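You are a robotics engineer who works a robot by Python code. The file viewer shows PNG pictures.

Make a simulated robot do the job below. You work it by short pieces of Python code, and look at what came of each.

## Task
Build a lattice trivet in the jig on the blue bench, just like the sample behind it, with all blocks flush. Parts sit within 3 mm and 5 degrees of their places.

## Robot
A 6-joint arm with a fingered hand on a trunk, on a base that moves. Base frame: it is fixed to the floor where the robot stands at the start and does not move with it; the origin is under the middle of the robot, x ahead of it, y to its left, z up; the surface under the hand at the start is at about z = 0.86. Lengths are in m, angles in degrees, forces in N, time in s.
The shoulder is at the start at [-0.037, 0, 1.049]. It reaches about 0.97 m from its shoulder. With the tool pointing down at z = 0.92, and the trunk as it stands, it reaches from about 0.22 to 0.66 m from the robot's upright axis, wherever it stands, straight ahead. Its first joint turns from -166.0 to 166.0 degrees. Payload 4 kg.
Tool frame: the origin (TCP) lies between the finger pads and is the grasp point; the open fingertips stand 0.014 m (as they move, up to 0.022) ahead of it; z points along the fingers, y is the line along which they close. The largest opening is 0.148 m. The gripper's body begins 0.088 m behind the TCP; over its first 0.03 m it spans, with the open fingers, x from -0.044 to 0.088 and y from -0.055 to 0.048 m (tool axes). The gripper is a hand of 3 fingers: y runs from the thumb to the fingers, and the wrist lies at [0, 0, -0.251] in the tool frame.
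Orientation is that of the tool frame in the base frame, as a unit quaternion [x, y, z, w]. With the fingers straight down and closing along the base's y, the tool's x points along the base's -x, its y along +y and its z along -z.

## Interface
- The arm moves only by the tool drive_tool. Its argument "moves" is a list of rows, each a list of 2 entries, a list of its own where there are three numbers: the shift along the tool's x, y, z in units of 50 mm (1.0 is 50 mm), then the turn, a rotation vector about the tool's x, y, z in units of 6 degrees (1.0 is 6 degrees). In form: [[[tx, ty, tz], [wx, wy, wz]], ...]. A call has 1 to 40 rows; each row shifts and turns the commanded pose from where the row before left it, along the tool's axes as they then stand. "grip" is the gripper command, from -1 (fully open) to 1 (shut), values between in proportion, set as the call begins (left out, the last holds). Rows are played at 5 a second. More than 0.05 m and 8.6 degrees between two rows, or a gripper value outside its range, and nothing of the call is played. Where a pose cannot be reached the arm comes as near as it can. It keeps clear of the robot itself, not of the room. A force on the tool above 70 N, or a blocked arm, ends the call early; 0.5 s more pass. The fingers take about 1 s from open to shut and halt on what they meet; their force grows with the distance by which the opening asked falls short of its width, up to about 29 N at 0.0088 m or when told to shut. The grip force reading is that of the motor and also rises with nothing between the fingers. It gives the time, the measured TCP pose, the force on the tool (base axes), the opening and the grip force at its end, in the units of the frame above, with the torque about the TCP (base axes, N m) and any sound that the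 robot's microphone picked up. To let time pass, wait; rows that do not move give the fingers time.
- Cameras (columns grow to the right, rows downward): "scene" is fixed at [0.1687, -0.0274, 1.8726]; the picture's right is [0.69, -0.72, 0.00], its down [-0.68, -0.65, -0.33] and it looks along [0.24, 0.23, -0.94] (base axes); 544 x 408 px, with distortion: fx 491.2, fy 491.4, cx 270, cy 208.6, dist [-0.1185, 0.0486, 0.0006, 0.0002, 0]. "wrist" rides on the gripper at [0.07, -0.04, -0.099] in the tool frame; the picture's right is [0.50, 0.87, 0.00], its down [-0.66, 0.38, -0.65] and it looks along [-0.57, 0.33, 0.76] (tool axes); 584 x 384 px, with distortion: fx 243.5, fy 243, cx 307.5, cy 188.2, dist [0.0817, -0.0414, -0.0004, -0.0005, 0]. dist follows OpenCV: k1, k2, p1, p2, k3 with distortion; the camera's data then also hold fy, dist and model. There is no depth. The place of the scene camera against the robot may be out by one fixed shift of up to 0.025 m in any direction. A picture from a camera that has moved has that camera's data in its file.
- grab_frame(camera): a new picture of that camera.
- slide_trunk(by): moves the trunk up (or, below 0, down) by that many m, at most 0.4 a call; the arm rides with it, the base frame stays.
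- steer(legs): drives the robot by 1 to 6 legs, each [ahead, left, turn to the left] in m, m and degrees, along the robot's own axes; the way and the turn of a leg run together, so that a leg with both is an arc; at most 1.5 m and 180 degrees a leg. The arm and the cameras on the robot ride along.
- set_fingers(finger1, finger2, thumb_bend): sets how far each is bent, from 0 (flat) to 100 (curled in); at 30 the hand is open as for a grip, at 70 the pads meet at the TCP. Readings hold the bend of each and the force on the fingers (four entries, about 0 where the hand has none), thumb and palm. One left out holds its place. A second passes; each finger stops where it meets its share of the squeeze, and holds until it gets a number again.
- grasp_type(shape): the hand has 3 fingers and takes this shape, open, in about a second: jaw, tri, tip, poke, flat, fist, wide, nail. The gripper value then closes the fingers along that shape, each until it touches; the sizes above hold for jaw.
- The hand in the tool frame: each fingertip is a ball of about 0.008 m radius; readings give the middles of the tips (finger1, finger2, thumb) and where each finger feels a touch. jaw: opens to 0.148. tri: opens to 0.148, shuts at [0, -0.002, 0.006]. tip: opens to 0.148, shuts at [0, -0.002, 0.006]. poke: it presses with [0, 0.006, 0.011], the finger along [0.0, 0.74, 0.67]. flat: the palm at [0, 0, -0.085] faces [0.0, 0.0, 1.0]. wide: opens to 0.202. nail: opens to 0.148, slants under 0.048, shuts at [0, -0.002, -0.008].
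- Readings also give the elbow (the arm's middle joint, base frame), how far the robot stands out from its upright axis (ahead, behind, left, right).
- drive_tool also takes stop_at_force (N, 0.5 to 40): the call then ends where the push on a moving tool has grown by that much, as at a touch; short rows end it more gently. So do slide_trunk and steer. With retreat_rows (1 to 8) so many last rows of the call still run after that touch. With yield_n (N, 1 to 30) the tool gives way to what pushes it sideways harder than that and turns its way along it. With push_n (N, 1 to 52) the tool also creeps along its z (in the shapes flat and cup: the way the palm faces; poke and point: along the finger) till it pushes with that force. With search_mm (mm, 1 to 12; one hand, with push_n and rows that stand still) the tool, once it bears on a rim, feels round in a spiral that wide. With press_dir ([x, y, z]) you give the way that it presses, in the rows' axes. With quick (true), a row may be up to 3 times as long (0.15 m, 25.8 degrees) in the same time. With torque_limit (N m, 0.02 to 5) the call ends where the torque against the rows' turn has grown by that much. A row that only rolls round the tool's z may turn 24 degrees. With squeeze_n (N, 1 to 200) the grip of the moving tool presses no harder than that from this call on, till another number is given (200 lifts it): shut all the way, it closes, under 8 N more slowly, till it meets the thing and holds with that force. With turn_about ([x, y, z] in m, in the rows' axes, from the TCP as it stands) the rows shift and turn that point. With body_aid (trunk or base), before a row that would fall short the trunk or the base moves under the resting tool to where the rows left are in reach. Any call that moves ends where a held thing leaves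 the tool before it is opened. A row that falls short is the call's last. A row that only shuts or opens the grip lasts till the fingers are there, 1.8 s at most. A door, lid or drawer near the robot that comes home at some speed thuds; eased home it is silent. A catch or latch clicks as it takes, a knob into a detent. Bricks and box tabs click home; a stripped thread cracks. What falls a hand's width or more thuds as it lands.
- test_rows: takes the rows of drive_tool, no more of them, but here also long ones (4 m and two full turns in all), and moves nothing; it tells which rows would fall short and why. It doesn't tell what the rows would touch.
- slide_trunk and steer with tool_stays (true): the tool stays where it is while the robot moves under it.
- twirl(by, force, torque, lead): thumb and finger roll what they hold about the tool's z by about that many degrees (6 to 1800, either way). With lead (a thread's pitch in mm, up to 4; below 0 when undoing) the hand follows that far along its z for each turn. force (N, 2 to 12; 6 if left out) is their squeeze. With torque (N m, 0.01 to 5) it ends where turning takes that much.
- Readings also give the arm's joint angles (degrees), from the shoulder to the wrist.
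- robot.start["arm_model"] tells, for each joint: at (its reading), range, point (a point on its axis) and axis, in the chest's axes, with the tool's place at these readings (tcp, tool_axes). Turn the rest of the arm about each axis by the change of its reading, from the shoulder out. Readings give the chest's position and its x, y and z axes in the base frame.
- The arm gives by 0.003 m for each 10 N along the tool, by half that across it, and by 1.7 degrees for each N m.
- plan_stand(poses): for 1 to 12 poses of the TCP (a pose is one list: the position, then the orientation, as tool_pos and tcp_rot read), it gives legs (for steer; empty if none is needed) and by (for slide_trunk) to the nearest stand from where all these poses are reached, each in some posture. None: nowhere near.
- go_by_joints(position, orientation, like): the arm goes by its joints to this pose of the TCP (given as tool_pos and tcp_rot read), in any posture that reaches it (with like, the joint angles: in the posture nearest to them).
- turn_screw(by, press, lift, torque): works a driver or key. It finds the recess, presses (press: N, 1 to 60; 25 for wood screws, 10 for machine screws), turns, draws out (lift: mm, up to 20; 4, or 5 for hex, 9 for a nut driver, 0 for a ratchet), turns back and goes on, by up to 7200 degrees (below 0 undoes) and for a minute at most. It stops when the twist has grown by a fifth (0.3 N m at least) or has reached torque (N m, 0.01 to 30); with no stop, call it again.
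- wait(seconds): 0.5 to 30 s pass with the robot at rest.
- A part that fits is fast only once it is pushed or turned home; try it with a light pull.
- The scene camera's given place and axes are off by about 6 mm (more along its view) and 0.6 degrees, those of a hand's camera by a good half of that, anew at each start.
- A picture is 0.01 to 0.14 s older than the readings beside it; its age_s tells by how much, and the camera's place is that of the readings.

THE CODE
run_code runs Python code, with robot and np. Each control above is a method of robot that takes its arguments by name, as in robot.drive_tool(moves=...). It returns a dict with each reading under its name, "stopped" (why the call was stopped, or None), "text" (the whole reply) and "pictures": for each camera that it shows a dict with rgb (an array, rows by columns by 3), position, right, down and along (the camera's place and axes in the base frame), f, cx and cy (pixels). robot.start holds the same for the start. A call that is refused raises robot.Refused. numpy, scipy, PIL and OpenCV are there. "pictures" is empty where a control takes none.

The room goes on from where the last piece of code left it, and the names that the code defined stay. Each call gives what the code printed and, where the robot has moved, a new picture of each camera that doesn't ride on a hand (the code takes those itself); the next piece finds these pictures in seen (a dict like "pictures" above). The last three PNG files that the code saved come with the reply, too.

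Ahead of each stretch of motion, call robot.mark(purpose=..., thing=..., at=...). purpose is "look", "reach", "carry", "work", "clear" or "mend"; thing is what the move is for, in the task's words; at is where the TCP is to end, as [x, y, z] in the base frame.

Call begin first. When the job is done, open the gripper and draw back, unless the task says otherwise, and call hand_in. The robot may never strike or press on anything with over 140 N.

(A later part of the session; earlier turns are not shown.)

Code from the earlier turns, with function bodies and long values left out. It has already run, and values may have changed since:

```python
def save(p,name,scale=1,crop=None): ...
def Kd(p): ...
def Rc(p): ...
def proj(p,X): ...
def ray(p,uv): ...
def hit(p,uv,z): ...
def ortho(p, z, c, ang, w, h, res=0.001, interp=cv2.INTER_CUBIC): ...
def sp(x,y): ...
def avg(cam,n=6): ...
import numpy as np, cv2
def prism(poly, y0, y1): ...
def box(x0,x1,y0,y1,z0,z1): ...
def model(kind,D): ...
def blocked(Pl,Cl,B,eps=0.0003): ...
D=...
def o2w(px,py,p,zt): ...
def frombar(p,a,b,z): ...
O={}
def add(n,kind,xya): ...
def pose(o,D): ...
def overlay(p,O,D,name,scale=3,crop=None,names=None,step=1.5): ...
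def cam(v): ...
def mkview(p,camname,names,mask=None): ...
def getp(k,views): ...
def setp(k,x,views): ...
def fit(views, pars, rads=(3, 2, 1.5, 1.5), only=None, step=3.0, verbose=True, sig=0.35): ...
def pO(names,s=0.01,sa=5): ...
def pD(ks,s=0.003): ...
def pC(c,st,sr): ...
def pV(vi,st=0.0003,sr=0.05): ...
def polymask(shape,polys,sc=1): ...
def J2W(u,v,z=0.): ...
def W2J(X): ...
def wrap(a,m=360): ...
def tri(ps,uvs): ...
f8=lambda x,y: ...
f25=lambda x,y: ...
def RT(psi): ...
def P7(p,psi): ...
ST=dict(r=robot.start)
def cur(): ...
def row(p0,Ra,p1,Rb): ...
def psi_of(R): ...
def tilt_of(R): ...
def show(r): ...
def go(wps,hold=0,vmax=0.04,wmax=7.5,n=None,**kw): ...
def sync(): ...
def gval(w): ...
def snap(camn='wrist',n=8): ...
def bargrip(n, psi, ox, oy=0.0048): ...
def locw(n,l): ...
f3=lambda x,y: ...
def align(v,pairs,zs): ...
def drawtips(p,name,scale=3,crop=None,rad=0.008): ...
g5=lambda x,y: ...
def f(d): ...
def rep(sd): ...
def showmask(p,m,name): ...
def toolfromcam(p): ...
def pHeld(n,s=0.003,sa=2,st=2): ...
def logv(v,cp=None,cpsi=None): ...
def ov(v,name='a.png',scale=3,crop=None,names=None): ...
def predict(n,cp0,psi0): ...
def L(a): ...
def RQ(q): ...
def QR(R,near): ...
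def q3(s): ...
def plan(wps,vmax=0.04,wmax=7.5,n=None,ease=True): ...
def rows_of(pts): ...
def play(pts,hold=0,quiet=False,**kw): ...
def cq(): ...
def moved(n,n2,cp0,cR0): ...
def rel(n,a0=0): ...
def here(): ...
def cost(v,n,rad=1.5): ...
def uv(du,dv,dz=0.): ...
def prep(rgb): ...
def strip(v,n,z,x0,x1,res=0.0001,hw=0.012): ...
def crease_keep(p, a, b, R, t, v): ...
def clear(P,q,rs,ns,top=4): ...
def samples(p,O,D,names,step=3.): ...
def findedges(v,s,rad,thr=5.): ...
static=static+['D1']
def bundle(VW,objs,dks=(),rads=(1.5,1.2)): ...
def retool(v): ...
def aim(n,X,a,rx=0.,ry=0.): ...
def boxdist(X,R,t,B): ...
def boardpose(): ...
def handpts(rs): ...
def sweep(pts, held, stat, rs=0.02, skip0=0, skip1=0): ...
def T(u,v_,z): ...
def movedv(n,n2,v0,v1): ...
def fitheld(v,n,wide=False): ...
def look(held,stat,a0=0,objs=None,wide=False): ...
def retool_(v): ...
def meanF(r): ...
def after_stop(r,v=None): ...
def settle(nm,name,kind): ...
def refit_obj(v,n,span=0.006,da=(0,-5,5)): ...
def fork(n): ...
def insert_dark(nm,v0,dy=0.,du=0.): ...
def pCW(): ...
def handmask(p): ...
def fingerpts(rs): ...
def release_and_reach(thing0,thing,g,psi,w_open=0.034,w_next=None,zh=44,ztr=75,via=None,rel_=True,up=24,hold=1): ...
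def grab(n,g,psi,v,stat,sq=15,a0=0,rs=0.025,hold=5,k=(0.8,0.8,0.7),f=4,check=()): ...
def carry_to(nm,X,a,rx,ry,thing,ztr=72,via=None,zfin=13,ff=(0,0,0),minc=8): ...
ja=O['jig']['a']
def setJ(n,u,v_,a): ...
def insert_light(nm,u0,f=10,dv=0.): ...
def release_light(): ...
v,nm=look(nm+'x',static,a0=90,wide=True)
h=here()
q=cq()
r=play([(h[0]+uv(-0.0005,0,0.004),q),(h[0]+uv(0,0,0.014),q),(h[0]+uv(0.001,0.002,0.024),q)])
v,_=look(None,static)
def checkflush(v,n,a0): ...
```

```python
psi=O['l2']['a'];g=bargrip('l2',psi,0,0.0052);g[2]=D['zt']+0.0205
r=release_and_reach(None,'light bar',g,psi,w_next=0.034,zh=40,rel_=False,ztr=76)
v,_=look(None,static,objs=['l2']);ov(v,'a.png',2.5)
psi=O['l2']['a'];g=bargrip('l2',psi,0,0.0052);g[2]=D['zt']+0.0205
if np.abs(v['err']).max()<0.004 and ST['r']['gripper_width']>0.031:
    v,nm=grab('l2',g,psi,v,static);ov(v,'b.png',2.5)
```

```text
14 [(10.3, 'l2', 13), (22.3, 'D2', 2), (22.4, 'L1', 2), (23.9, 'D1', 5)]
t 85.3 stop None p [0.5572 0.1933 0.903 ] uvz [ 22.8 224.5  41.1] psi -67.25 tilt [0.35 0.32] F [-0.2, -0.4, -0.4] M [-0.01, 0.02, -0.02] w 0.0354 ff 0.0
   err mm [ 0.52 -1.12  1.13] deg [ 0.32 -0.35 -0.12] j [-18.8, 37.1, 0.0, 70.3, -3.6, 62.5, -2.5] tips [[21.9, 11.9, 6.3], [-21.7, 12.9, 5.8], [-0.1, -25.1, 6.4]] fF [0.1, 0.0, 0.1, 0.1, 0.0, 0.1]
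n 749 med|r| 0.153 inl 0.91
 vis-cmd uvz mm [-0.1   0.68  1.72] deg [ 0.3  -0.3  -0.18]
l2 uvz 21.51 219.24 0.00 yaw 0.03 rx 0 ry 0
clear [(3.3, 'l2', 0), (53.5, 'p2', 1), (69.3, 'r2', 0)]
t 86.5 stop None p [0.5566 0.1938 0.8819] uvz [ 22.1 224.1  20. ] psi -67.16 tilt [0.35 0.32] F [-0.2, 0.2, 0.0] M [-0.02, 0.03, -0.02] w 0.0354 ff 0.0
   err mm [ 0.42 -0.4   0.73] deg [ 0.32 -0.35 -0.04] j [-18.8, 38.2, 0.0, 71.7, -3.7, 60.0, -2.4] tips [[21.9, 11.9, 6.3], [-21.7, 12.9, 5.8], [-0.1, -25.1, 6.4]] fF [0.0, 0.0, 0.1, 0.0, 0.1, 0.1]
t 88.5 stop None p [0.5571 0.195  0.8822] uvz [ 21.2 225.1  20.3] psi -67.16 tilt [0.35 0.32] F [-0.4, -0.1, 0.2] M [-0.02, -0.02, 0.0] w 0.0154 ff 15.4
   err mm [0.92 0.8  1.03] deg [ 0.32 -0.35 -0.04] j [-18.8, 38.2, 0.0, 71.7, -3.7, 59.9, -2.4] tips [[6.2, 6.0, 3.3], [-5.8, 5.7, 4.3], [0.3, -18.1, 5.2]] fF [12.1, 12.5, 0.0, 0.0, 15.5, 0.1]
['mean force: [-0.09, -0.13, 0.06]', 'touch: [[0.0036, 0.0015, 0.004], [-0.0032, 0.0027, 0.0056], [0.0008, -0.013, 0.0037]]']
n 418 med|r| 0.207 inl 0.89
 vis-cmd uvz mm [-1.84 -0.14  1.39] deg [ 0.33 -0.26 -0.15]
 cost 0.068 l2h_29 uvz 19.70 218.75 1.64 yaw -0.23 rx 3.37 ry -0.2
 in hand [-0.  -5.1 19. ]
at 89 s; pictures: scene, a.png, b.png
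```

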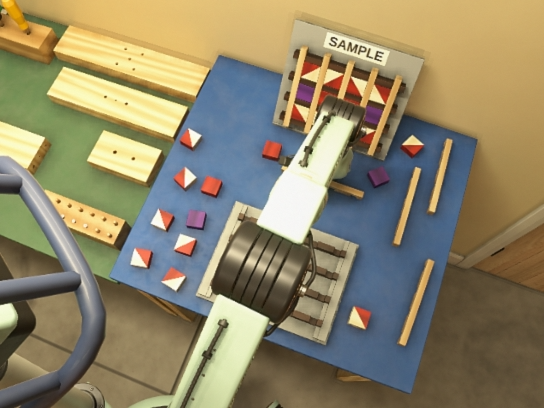

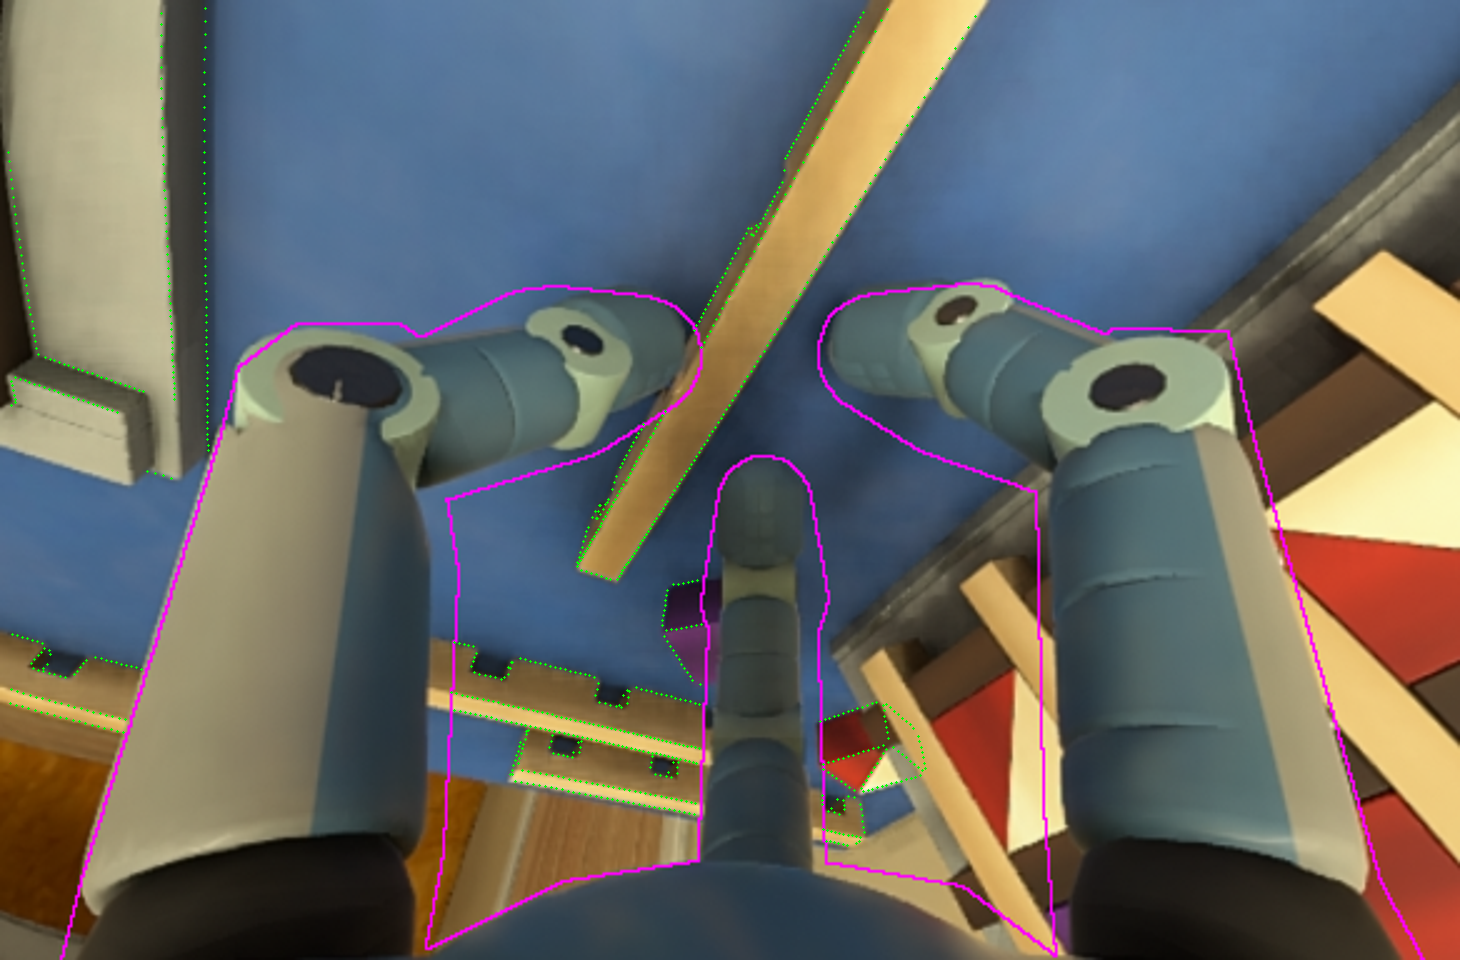

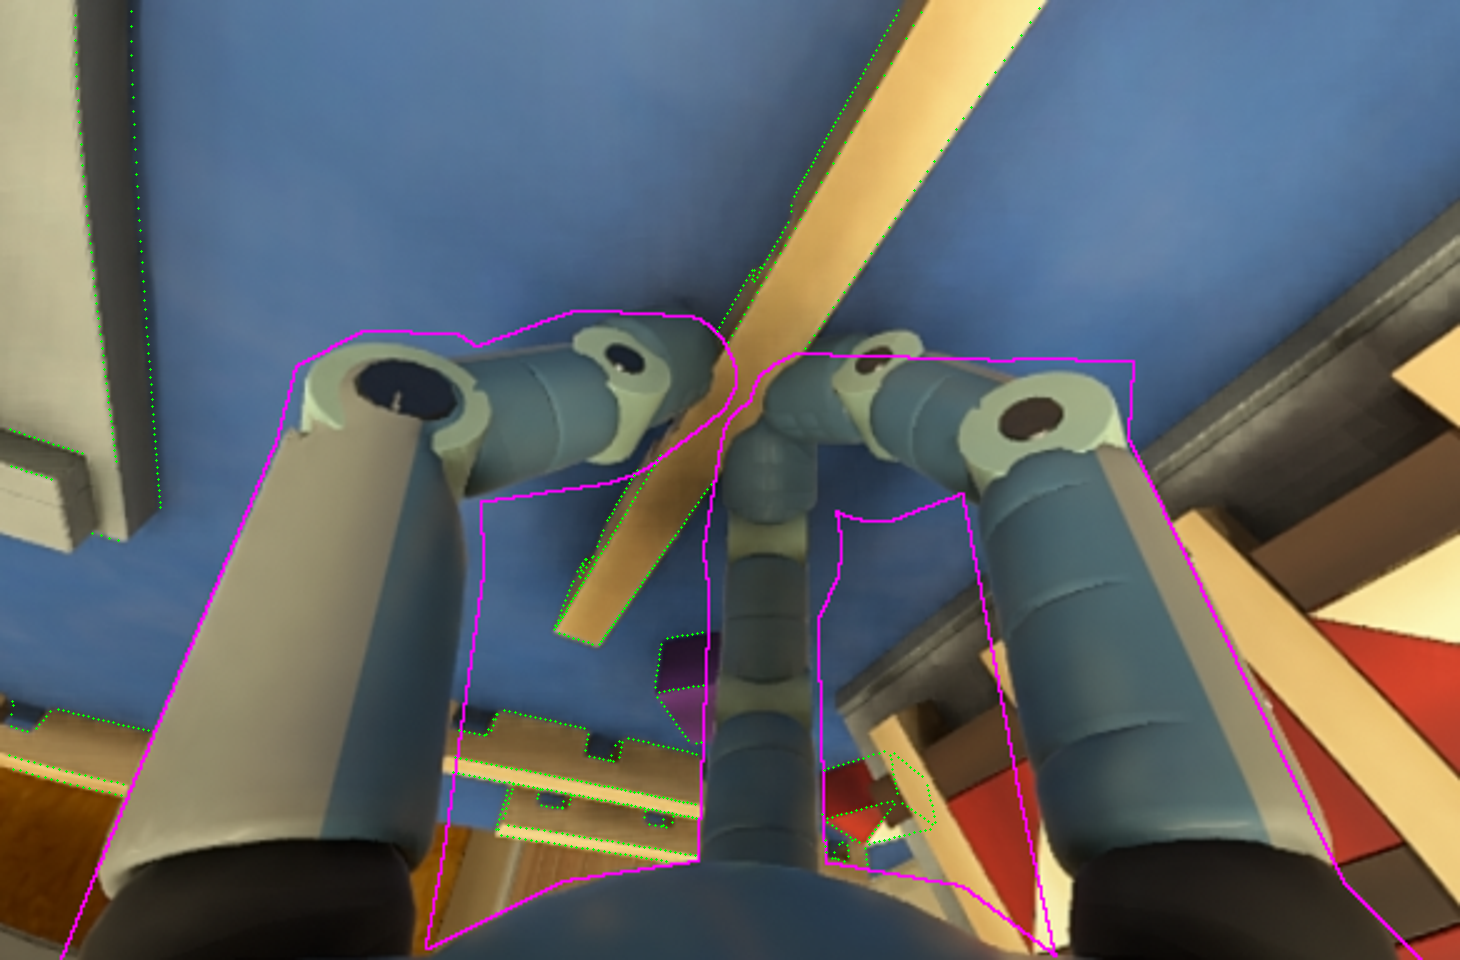

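```python
def carry_to(nm,X,a,rx,ry,thing,ztr=72,via=None,zfin=13,ff=(0,0,0),minc=8,rs=0.02,**kw):
    h=here();q=cq();P_,q_=aim(nm,X,a,rx=rx,ry=ry);P_=P_+uv(*ff)*1e-3
    u0=W2J(h[0])*1e3;u1=W2J(P_)*1e3;d=(u1-u0)[:2];n_=np.linalg.norm(d);e=d/n_
    wps=[(T(u0[0],u0[1],u0[2]+24),q),(T(*(u0[:2]+e*min(30,n_*.2)),ztr-4),q+(q_-q)*0.12),(T(*(u1[:2]-e*min(25,n_*.2)),max(ztr-2,u1[2]+12)),q+(q_-q)*0.92),(T(*(u1[:2]-e*2),u1[2]+6),q_),(P_,q_)]
    if via: wps[2:2]=[(T(a_,b_,ztr),q+(q_-q)*f_) for a_,b_,f_ in via]
    pts=plan(wps,wmax=8.3);sw_=sweep(pts,nm,static,rs=rs,skip0=1,skip1=1);print(len(pts),sw_,np.round(q,1),np.round(q_,1))
    t_=robot.test_rows(moves=rows_of(pts)[0])['text']
    if sw_[0][0]<minc or 'every row' not in t_: print('NOT MOVED',t_);return None
    robot.mark(purpose='carry',thing=thing,at=L(P_-[0,0,zfin*1e-3]))
    return play(pts,hold=1,**kw)
r=carry_to(nm,T(-100,0,37),ja+90,2.0,0,'light bar',ztr=76,zfin=23,minc=6,ff=(-0.5,1,1),squeeze_n=5,grip=1)
if r: v,nm=look(nm,static,a0=90,wide=True);ov(v,'a.png',2.5)
```

```text
14 [(16.2, 'D3', 12), (16.2, 'D4', 12), (16.3, 'D1', 12), (16.3, 'D2', 12)] [-67.1   0.    0. ] [23.1 -1.3 -0.3]
t 91.7 stop None p [0.3027 0.2252 0.9174] uvz [-105.4    2.3   55.5] psi 23.2 tilt [ 0.84 -1.23] F [0.1, 0.0, 0.3] M [-0.03, 0.02, -0.03] w 0.0147 ff 5.0
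   err mm [-0.27 -0.86  0.  ] deg [ 0.11 -0.49  0.11] j [-36.6, 8.4, 0.0, 120.3, -11.0, 43.5, -68.9] tips [[6.8, 6.5, 4.1], [-5.8, 5.7, 4.3], [-0.7, -19.6, 6.5]] fF [3.9, 4.1, 0.0, 0.0, 4.9, 0.1]
n 1291 med|r| 0.193 inl 0.93
 vis-cmd uvz mm [ 0.69 -1.13  0.9 ] deg [ 0.2  -0.43 -0.08]
 cost 0.07 l2h_30 uvz -99.88 2.52 36.82 yaw -0.24 rx 2.87 ry -2.3
 in hand [-0.6 -5.  19.7]
at 92 s; pictures: scene, a.png
```

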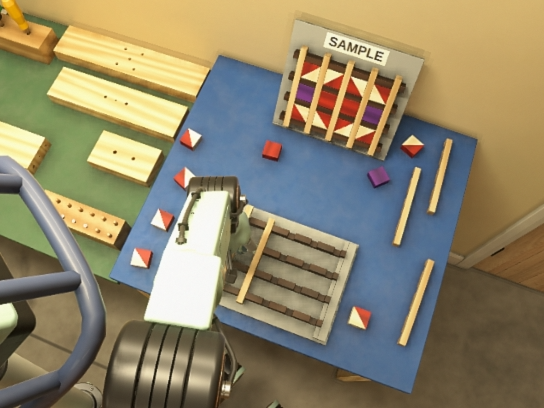

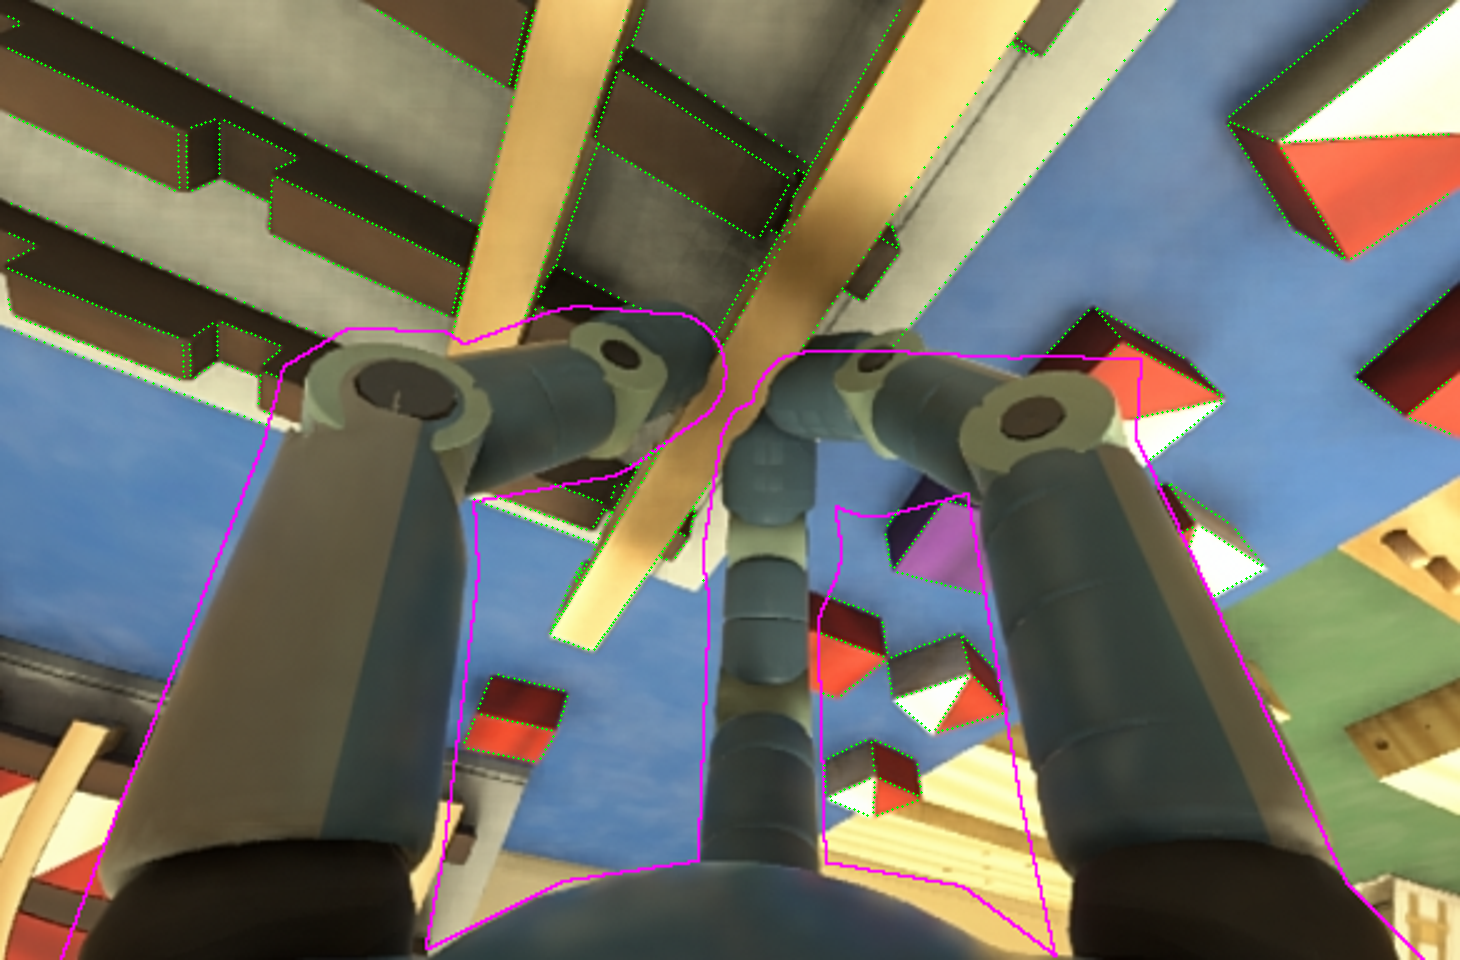

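```python
def insert_light(nm,u0,f=8,dv=0.,zend=15.):
    z0=O[nm]['dz']*1e3
    pts=[aim(nm,T(u0+0.17,dv,z),O['jig']['a']+90.03,rx=0.8,ry=0) for z in(z0-2,29,24,21,18,zend+0.8,zend)]
    return play(pts,hold=1,stop_at_force=f)
r=insert_light(nm,-100)
v,nm=look(nm,static,a0=90);ov(v,'a.png',2.5)
```

```text
t 94.0 stop stopped in row 8: the force on the tool changed by as much as was asked; the commanded pose now lies on the row's line, as far along as the tool got p [0.3007 0.2248 0.8964] uvz [-105.8    0.3   34.5] psi 23.16 tilt [-0.81 -4.02] F [-1.3, -0.9, 2.2] M [0.02, -0.01, 0.0] w 0.0147 ff 5.4
   err mm [-0.37 -1.13  1.08] deg [ 0.11 -0.17 -0.26] j [-37.3, 12.2, 0.0, 119.1, -12.9, 44.2, -66.5] tips [[8.1, 6.2, 4.2], [-5.1, 6.1, 3.5], [-0.7, -19.6, 6.5]] fF [4.1, 7.8, 0.0, 0.0, 5.3, 0.1]
clock: 94.0
tool_pos: [0.3007, 0.2248, 0.8964]
tcp_rot: [-0.2, 0.979, -0.033, -0.014]
wrist_force: [-1.3, -0.9, 2.2]
moment: [0.02, -0.01, 0.0]
gripper_width: 0.0147
finger_force: 5.4
shape: jaw
bend: [70.0, 71.0, 65.0]
finger forces: [4.1, 7.8, 0.0, 0.0, 5.3, 0.1]
fingertips: [[0.0081, 0.0062, 0.0042], [-0.0051, 0.0061, 0.0035], [-0.0007, -0.0196, 0.0065]]
touch: [[0.0057, 0.0028, 0.0039], [-0.0078, 0.0052, 0.0041], [-0.0006, -0.0129, 0.0059]]
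joint angles: [-37.3, 12.2, 0.0, 119.1, -12.9, 44.2, -66.5]
elbow: [0.1206, 0.0697, 1.3827]
joints allow a turn about the tool's z of: [240.0, -100.0]
trunk travel left (down, up): [-0.2, 0.117]
robot x, y, heading: [0.0004, 0.0035, -0.1]
stands out: [0.364, 0.309, 0.344, 0.26]
chest position: [-0.0674, -0.0007, 1.0537]
chest axes: [[0.9839, 0.0, -0.1787], [0.0, 1.0, 0.0001], [0.1787, -0.0001, 0.9839]]
stopped in row 8: the force on the tool changed by as much as was asked; the commanded pose now lies on the row's line, as far along as the tool got
n 1247 med|r| 0.217 inl 0.86
 vis-cmd uvz mm [ 0.31 -0.83  2.35] deg [ 0.16 -0.25 -0.41]
 cost 0.035 l2h_31 uvz -102.83 2.51 14.67 yaw -0.03 rx 8.13 ry -1.24
 in hand [-3.  -2.3 21.2]
at 94 s; pictures: scene, a.png
```

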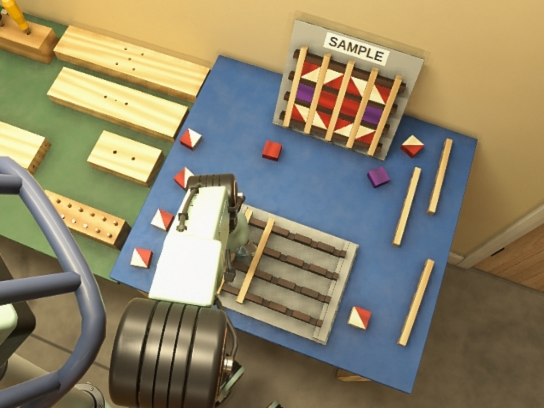

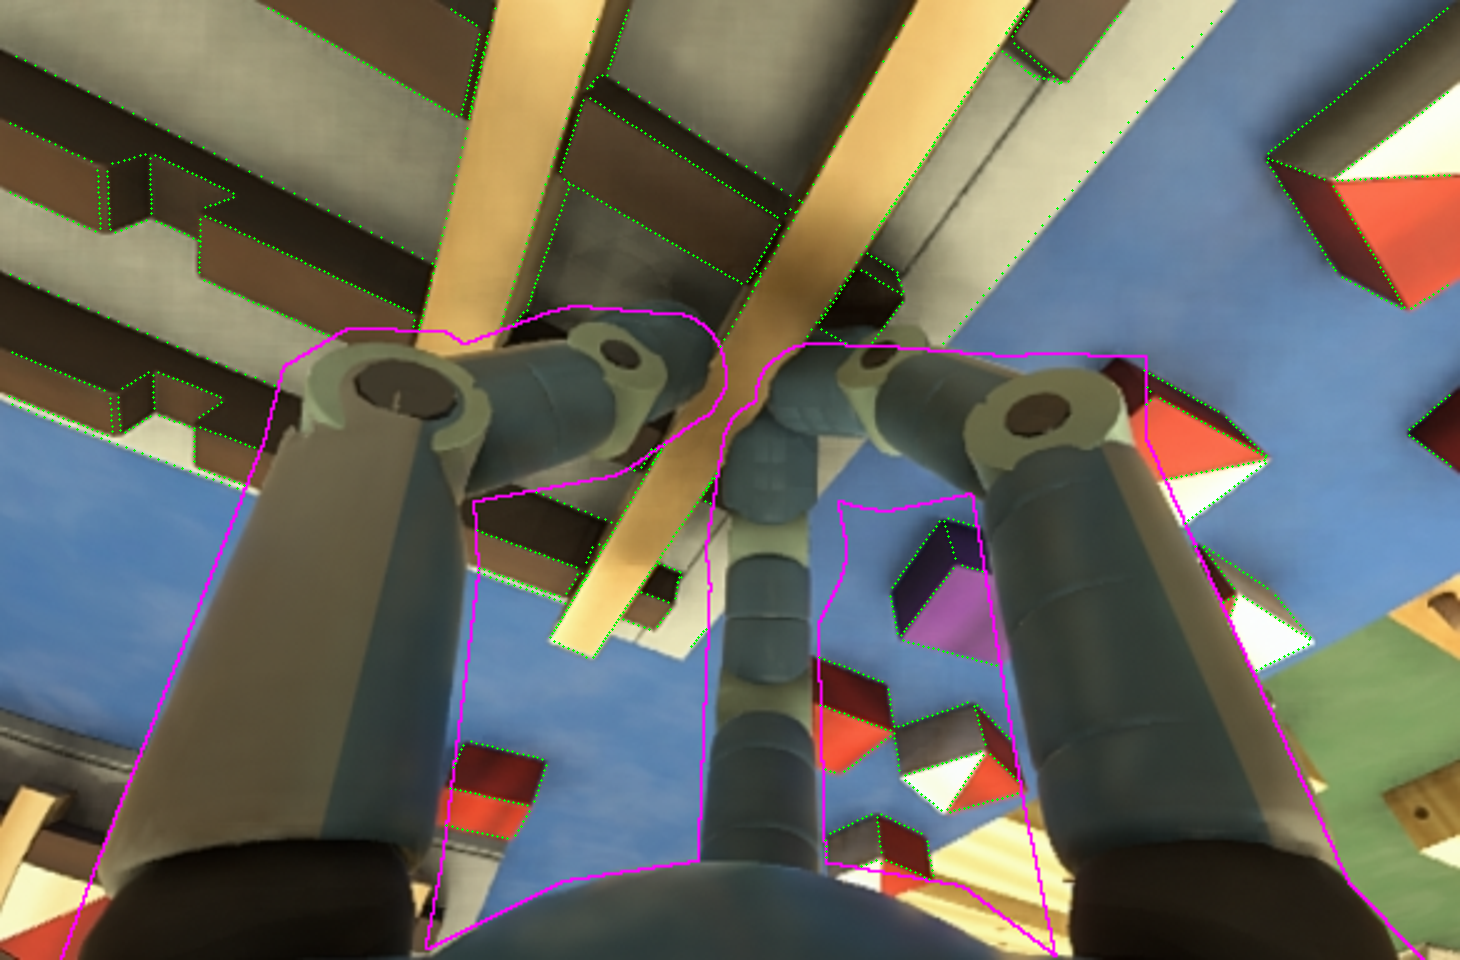

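```python
import inspect
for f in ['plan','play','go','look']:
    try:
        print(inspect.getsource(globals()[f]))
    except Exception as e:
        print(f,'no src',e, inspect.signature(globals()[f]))
h=here()
robot.mark(purpose='clear',thing='light bar',at=L(h[0]+[0,0,0.025]))
r=robot.set_fingers(finger1=70.5,finger2=70.5,thumb_bend=56); ST['r']=r
print(r['text'])
```

```text
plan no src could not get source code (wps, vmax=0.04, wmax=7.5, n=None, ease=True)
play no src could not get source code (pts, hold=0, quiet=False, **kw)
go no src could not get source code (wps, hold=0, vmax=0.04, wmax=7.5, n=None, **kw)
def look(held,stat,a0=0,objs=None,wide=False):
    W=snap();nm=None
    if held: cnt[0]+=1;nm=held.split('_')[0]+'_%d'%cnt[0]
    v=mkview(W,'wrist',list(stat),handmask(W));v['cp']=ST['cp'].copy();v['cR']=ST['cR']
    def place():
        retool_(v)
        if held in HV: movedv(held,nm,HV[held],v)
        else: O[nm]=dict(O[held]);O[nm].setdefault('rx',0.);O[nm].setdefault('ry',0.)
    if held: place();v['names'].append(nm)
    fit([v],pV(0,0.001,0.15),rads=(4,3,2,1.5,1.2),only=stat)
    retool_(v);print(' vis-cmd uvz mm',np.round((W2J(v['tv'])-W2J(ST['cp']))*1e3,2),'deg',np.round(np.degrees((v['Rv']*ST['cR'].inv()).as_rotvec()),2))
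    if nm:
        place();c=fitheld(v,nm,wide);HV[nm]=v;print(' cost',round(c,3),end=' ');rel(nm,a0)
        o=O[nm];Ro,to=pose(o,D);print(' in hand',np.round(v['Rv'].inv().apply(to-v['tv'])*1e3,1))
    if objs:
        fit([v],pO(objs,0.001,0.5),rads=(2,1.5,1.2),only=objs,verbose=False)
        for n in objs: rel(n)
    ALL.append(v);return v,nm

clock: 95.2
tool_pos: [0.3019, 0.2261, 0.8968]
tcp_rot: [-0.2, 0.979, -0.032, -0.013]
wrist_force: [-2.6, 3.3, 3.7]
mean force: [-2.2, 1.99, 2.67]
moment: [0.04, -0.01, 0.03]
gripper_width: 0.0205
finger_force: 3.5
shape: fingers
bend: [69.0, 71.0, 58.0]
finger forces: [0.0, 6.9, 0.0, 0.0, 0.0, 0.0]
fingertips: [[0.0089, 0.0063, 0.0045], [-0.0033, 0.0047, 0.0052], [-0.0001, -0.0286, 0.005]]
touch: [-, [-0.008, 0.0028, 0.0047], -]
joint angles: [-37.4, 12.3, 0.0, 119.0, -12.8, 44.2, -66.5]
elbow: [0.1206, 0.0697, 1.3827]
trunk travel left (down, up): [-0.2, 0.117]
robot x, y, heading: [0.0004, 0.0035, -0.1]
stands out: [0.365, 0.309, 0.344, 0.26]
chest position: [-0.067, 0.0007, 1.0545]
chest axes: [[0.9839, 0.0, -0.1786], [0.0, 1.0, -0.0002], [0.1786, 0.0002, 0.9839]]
at 95 s; pictures: scene
```

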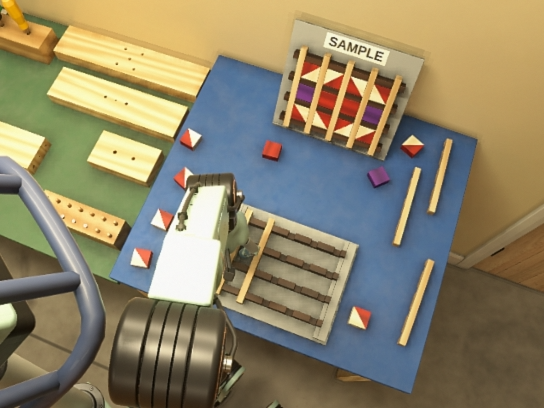

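```python
h=here();q=cq()
r=play([(h[0]+uv(-0.002,0,0.002),q),(h[0]+uv(-0.004,0,0.005),q)],hold=1)
print(r['text'])
W=snap();save(W['rgb'],'a.png') if False else None
from PIL import Image
Image.fromarray(W['rgb']).resize((1168,768),Image.LANCZOS).save('a.png')
```

```text
t 96.3 stop None p [0.2993 0.2292 0.9012] uvz [-110.4    0.8   39.3] psi 23.16 tilt [-0.81 -4.02] F [-2.7, -0.9, -0.2] M [-0.01, 0.01, 0.01] w 0.0257 ff 0.7
   err mm [-0.22 -0.42  0.88] deg [ 0.11 -0.17 -0.26] j [-38.1, 12.0, 0.0, 118.6, -12.8, 45.2, -66.0] tips [[6.9, 4.6, 4.0], [-8.5, 3.0, 5.8], [0.0, -34.7, 6.5]] fF [0.0, 1.8, 0.0, 0.0, 0.0, 0.0]
clock: 96.3
tool_pos: [0.2993, 0.2292, 0.9012]
tcp_rot: [-0.2, 0.979, -0.033, -0.014]
wrist_force: [-2.7, -0.9, -0.2]
moment: [-0.01, 0.01, 0.01]
gripper_width: 0.0257
finger_force: 0.7
shape: fingers
bend: [70.0, 69.0, 56.0]
finger forces: [0.0, 1.8, 0.0, 0.0, 0.0, 0.0]
fingertips: [[0.0069, 0.0046, 0.004], [-0.0085, 0.003, 0.0058], [0.0, -0.0347, 0.0065]]
touch: [-, [-0.0168, 0.0045, 0.0089], -]
joint angles: [-38.1, 12.0, 0.0, 118.6, -12.8, 45.2, -66.0]
elbow: [0.1157, 0.0728, 1.385]
joints allow a turn about the tool's z of: [240.0, -100.0]
trunk travel left (down, up): [-0.2, 0.117]
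robot x, y, heading: [0.0004, 0.0035, -0.1]
stands out: [0.363, 0.309, 0.344, 0.26]
chest position: [-0.0668, 0.0004, 1.0545]
chest axes: [[0.9839, 0.0, -0.1787], [0.0, 1.0, 0.0001], [0.1787, -0.0001, 0.9839]]
at 96 s; pictures: scene, a.png
```

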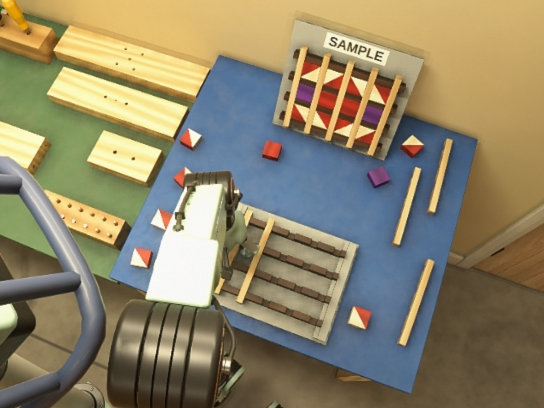

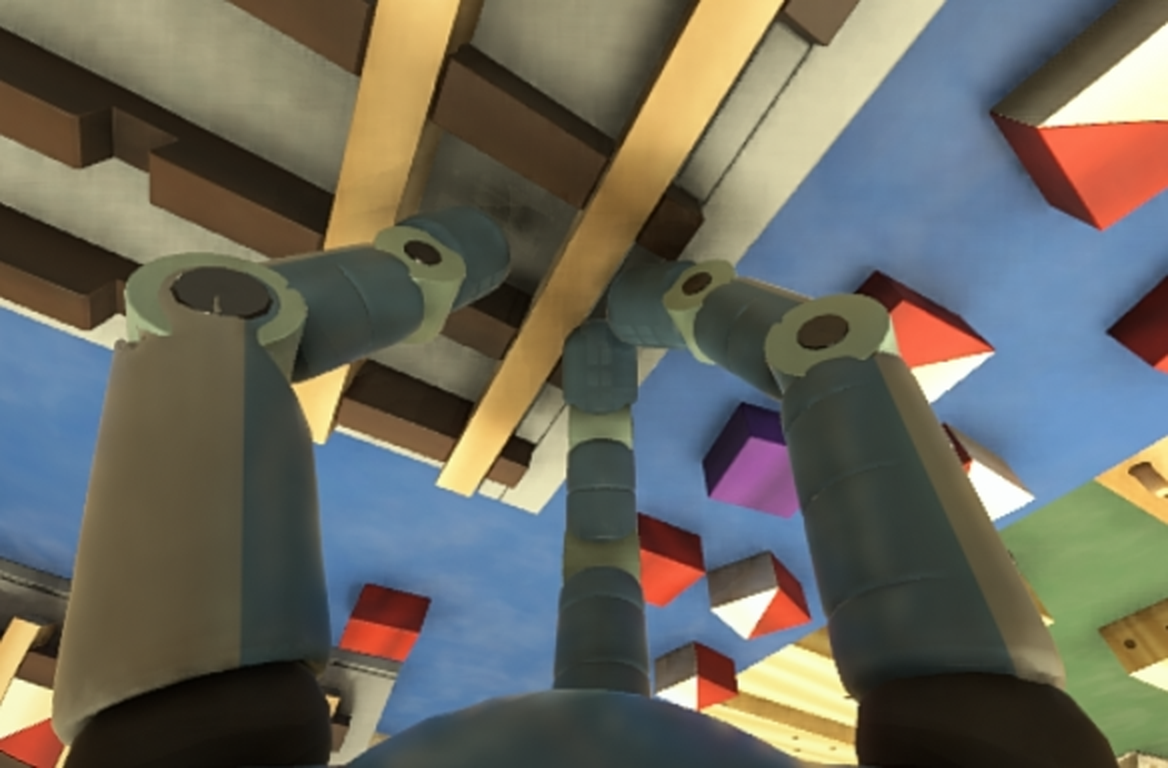

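```python
h=here();q=cq()
r=play([(h[0]+uv(0,-0.001,0.006),q),(h[0]+uv(0.001,-0.001,0.018),q),(h[0]+uv(0.004,0,0.026),q)],hold=0)
O['L2']=dict(kind='light',x=0,y=0,a=0,dz=D['tp']); setJ('L2',-99.8,0,90); static.append('L2')
v,_=look(None,static)
checkflush(v,'L2',90);checkflush(v,'L1',90)
ov(v,'a.png',2)
for n in ['l3','l4','l5']: rel(n,90);print(O[n]['a'])
```

```text
t 97.4 stop None p [0.3037 0.2266 0.9271] uvz [-106.3    3.8   65.2] psi 23.16 tilt [-0.81 -4.02] F [0.5, 0.0, -0.5] M [-0.01, -0.01, 0.0] w 0.0248 ff 0.1
   err mm [2.63 0.67 0.78] deg [ 0.11 -0.17 -0.26] j [-37.7, 9.4, 0.0, 117.1, -11.9, 49.0, -67.5] tips [[6.9, 4.6, 4.0], [-13.3, 3.4, 7.5], [0.5, -33.9, 6.1]] fF [0.0, 0.0, 0.0, 0.1, 0.0, 0.0]
n 1613 med|r| 0.213 inl 0.87
 vis-cmd uvz mm [0.36 1.77 1.23] deg [ 0.16 -0.13 -0.37]
cost 0.102 L2 tmp uvz -99.75 0.16 11.76 yaw -0.09 rx -0.39 ry -0.01
cost 0.042 L1 tmp uvz -49.77 0.21 11.43 yaw -0.03 rx 0.19 ry -0.27
l3 uvz 211.84 230.93 0.00 yaw 0.33 rx 0 ry 0
23.17220702682159
l4 uvz 263.76 327.99 0.00 yaw 1.02 rx 0 ry 0
23.86444908895297
l5 uvz 286.44 36.35 0.00 yaw -3.31 rx 0 ry 0
19.535666287770713
at 97 s; pictures: scene, a.png
```

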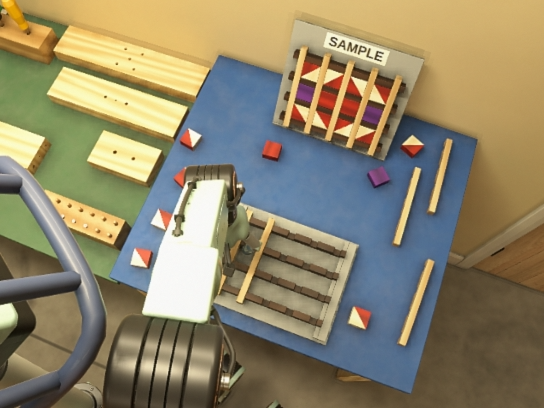

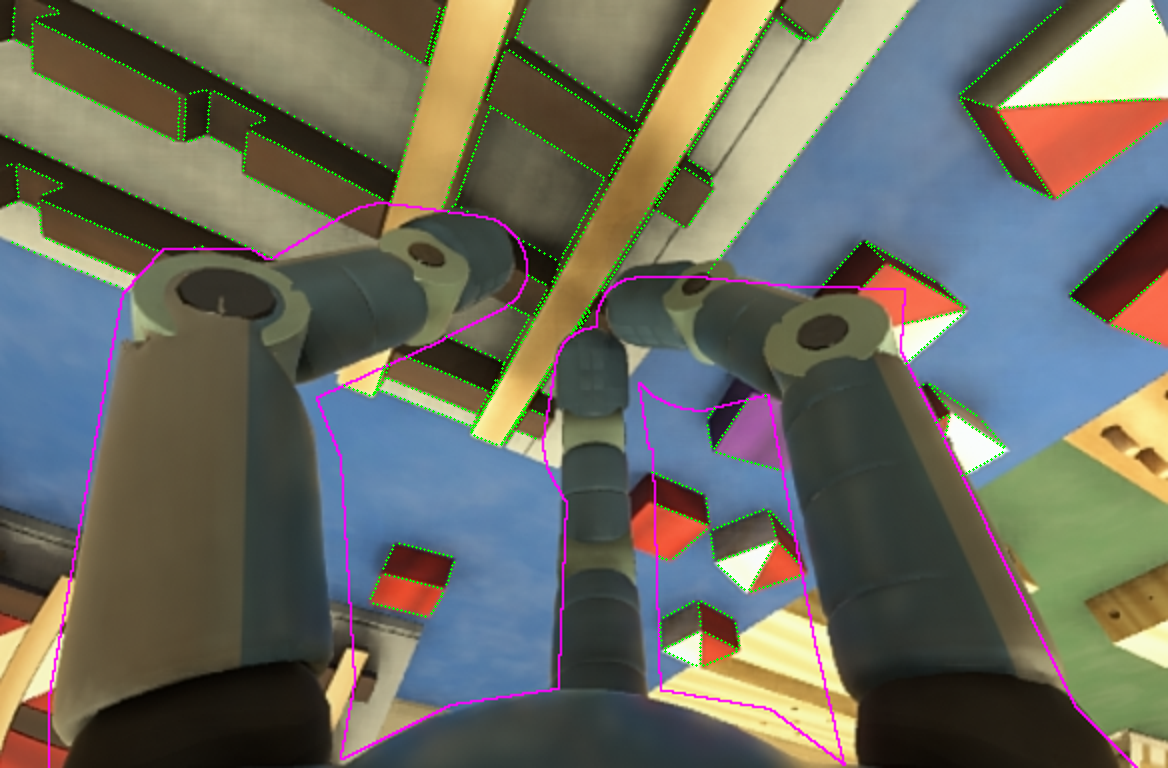

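```python
n='l3';psi=O[n]['a']
g=bargrip(n,psi,0,0.0052);g[2]=D['zt']+0.0205
print(np.round(W2J(g)*1e3,1),clear(g,psi,0.025,[m for m in static if m!=n],3))
h=here();q=cq();u0=W2J(h[0])*1e3;u1=W2J(g)*1e3;d=(u1-u0)[:2];e=d/np.linalg.norm(d);qn=q3(psi)
wps=[(T(*(u0[:2]+e*30),72),q+(qn-q)*0.15),(T(*(u1[:2]-e*30),69),q+(qn-q)*0.9),(T(u1[0],u1[1],54),qn),(T(u1[0],u1[1],44),qn)]
pts=plan(wps,wmax=8.3);print(len(pts),sweep(pts,None,static,rs=0.025))
print(robot.test_rows(moves=rows_of(pts+[(g,qn)])[0])['text'])
```

```text
[206.6 230.9  20.5] [(14.1, 'l4', 2), (27.0, 'p2', 1), (77.6, 'h7', 1)]
13 [(13.5, 'l3', 12), (17.2, 'D2', 0), (19.1, 'D3', 0), (20.3, 'L2', 0)]
every row is in reach
fingertips at the last pose, as now bent (base frame): [[0.626, 0.027, 0.88], [0.645, 0.033, 0.876], [0.647, -0.006, 0.878]]
at 97 s; pictures: scene
```

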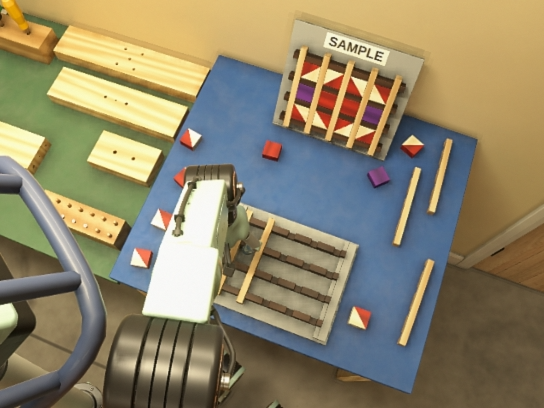

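```python
robot.mark(purpose='reach',thing='light bar',at=L(g))
r=play(pts,hold=1,grip=gval(0.034))
v,_=look(None,static,objs=['l3','l4','p2','h7'])
ov(v,'a.png',2)
```

```text
t 100.5 stop None p [0.6343 0.0252 0.9061] uvz [207.7 230.3  44.2] psi 23.07 tilt [ 0.25 -0.07] F [0.3, -0.9, 0.3] M [-0.03, 0.0, -0.03] w 0.0335 ff 0.0
   err mm [-0.17 -1.18  0.23] deg [-0.07 -0.25 -0.1 ] j [-2.3, 45.0, 0.0, 53.0, -0.5, 71.5, -110.7] tips [[21.1, 12.0, 5.8], [-21.3, 12.8, 5.7], [0.2, -24.3, 6.3]] fF [0.0, 0.1, 0.0, 0.0, 0.0, 0.1]
n 527 med|r| 0.137 inl 0.97
 vis-cmd uvz mm [ 0.91 -4.13  1.79] deg [-0.05 -0.21 -0.13]
l3 uvz 211.82 231.08 0.00 yaw 90.32 rx 0 ry 0
l4 uvz 263.88 328.12 0.00 yaw 90.92 rx 0 ry 0
p2 uvz 133.92 274.30 0.00 yaw -45.61 rx 0 ry 0
h7 uvz 185.87 376.02 0.00 yaw -115.28 rx 0 ry 0
at 100 s; pictures: scene, a.png
```

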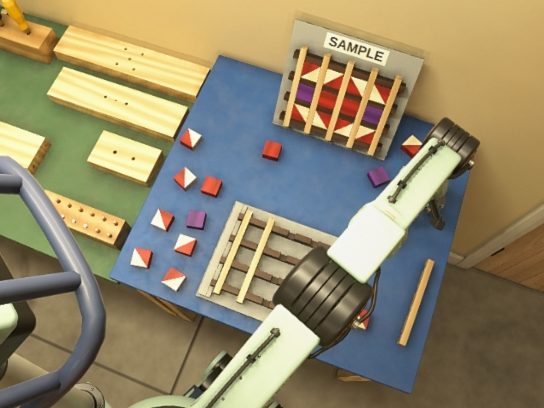

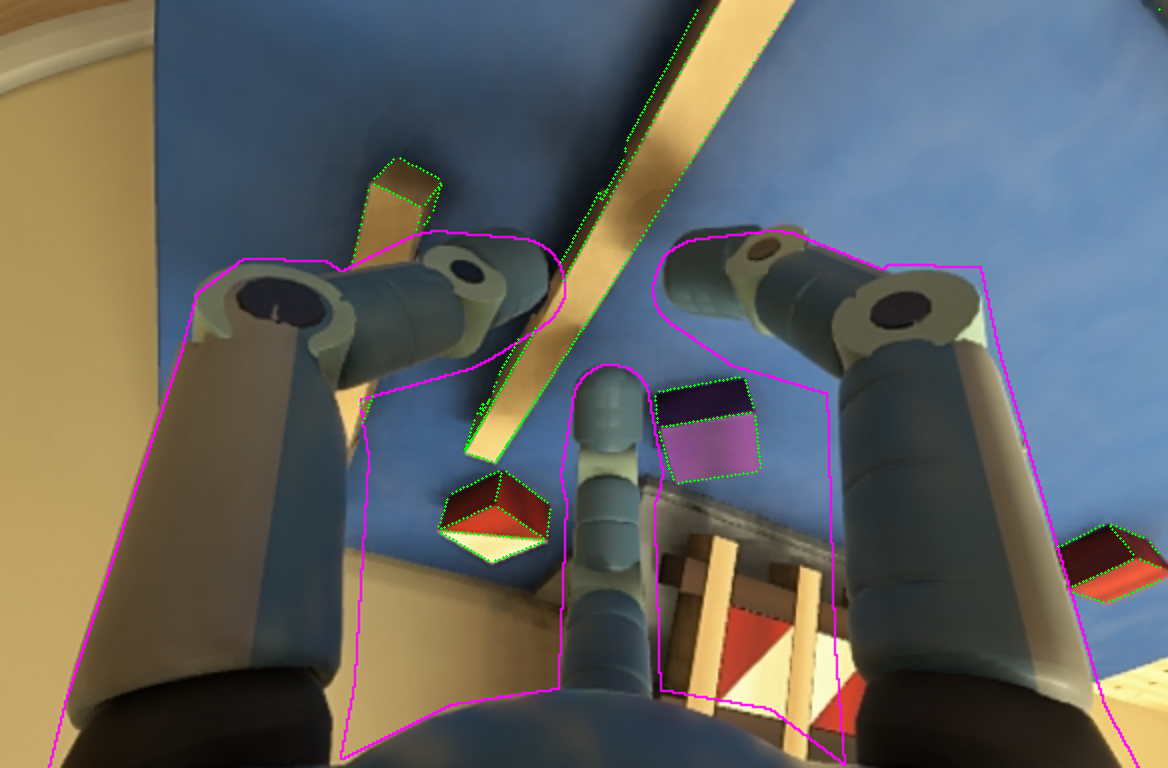

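```python
g=bargrip(n,psi,0,0.0052);g[2]=D['zt']+0.0205
v,nm=grab('l3',g,psi,v,static,sq=9,a0=90,k=(0.8,0.9,0.7))
ov(v,'a.png',2)
```

```text
clear [(3.3, 'l3', 0), (14.0, 'l4', 2), (26.7, 'p2', 1)]
t 102.0 stop None p [0.6362 0.0275 0.8828] uvz [206.3 232.9  20.9] psi 23.07 tilt [ 0.25 -0.07] F [0.1, -1.0, -0.7] M [0.01, -0.01, -0.02] w 0.0335 ff 0.1
   err mm [-1.17 -1.15  1.68] deg [-0.07 -0.25 -0.1 ] j [-2.5, 47.2, 0.0, 52.7, -0.5, 69.5, -110.5] tips [[21.1, 12.0, 5.8], [-21.3, 12.8, 5.7], [0.2, -24.3, 6.3]] fF [0.0, 0.1, 0.0, 0.0, 0.0, 0.0]
t 103.7 stop None p [0.6361 0.0274 0.8828] uvz [206.3 232.8  20.9] psi 23.07 tilt [ 0.25 -0.07] F [-0.3, 0.5, -0.5] M [-0.01, -0.02, 0.0] w 0.0138 ff 8.7
   err mm [-1.27 -1.25  1.68] deg [-0.07 -0.25 -0.1 ] j [-2.5, 47.2, 0.0, 52.8, -0.5, 69.5, -110.5] tips [[6.7, 7.1, 3.6], [-5.9, 6.3, 3.4], [-0.1, -16.8, 6.3]] fF [6.4, 7.1, 0.0, 0.0, 9.7, 0.1]
['mean force: [0.23, -0.13, 0.13]', 'touch: [[0.0057, 0.0031, 0.004], [-0.0039, 0.0032, 0.0035], [0.0001, -0.0122, 0.0059]]']
n 263 med|r| 0.169 inl 0.96
 vis-cmd uvz mm [ 1.42 -2.83  2.16] deg [-0.08 -0.19 -0.15]
 cost 0.023 l3h_32 uvz 207.19 234.83 -1.31 yaw 0.27 rx 12.38 ry -0.03
 in hand [-3.1 -0.1 22.7]
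at 104 s; pictures: scene, a.png
```

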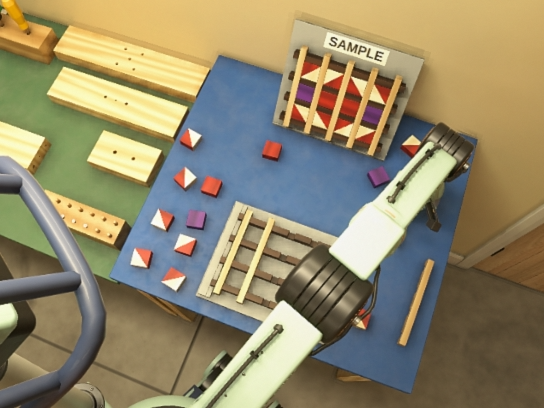

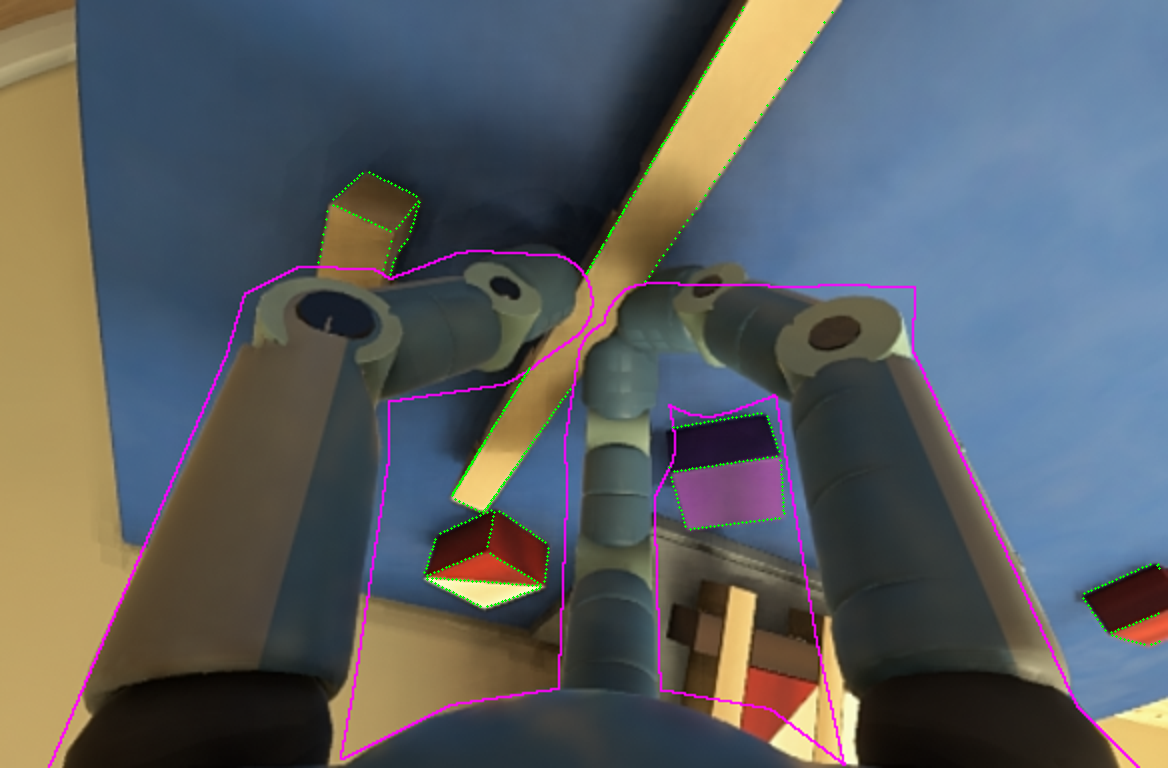

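```python
for rx in (0,2,4):
    O[nm]=dict(O['l3'],rx=float(rx),ry=0.);O[nm]['dz']=0.0002*rx/2
    fit([v],pO([nm],0.002,1),rads=(3,2,1.5,1.2),only=[nm],verbose=False);print(round(cost(v,nm,1.2),3),end=' ');rel(nm,90)
ov(v,'a.png',4,crop=(200,0,450,280))
```

```text
(views, pars, rads=(3, 2, 1.5, 1.5), only=None, step=3.0, verbose=True, sig=0.35)
0.273 l3h_32 uvz 211.85 232.02 0.00 yaw 0.29 rx 0.0 ry 0.0
0.249 l3h_32 uvz 211.22 230.84 0.20 yaw 0.28 rx 2.0 ry 0.0
0.125 l3h_32 uvz 210.57 231.59 0.40 yaw 0.28 rx 4.0 ry 0.0
at 104 s; pictures: a.png
```

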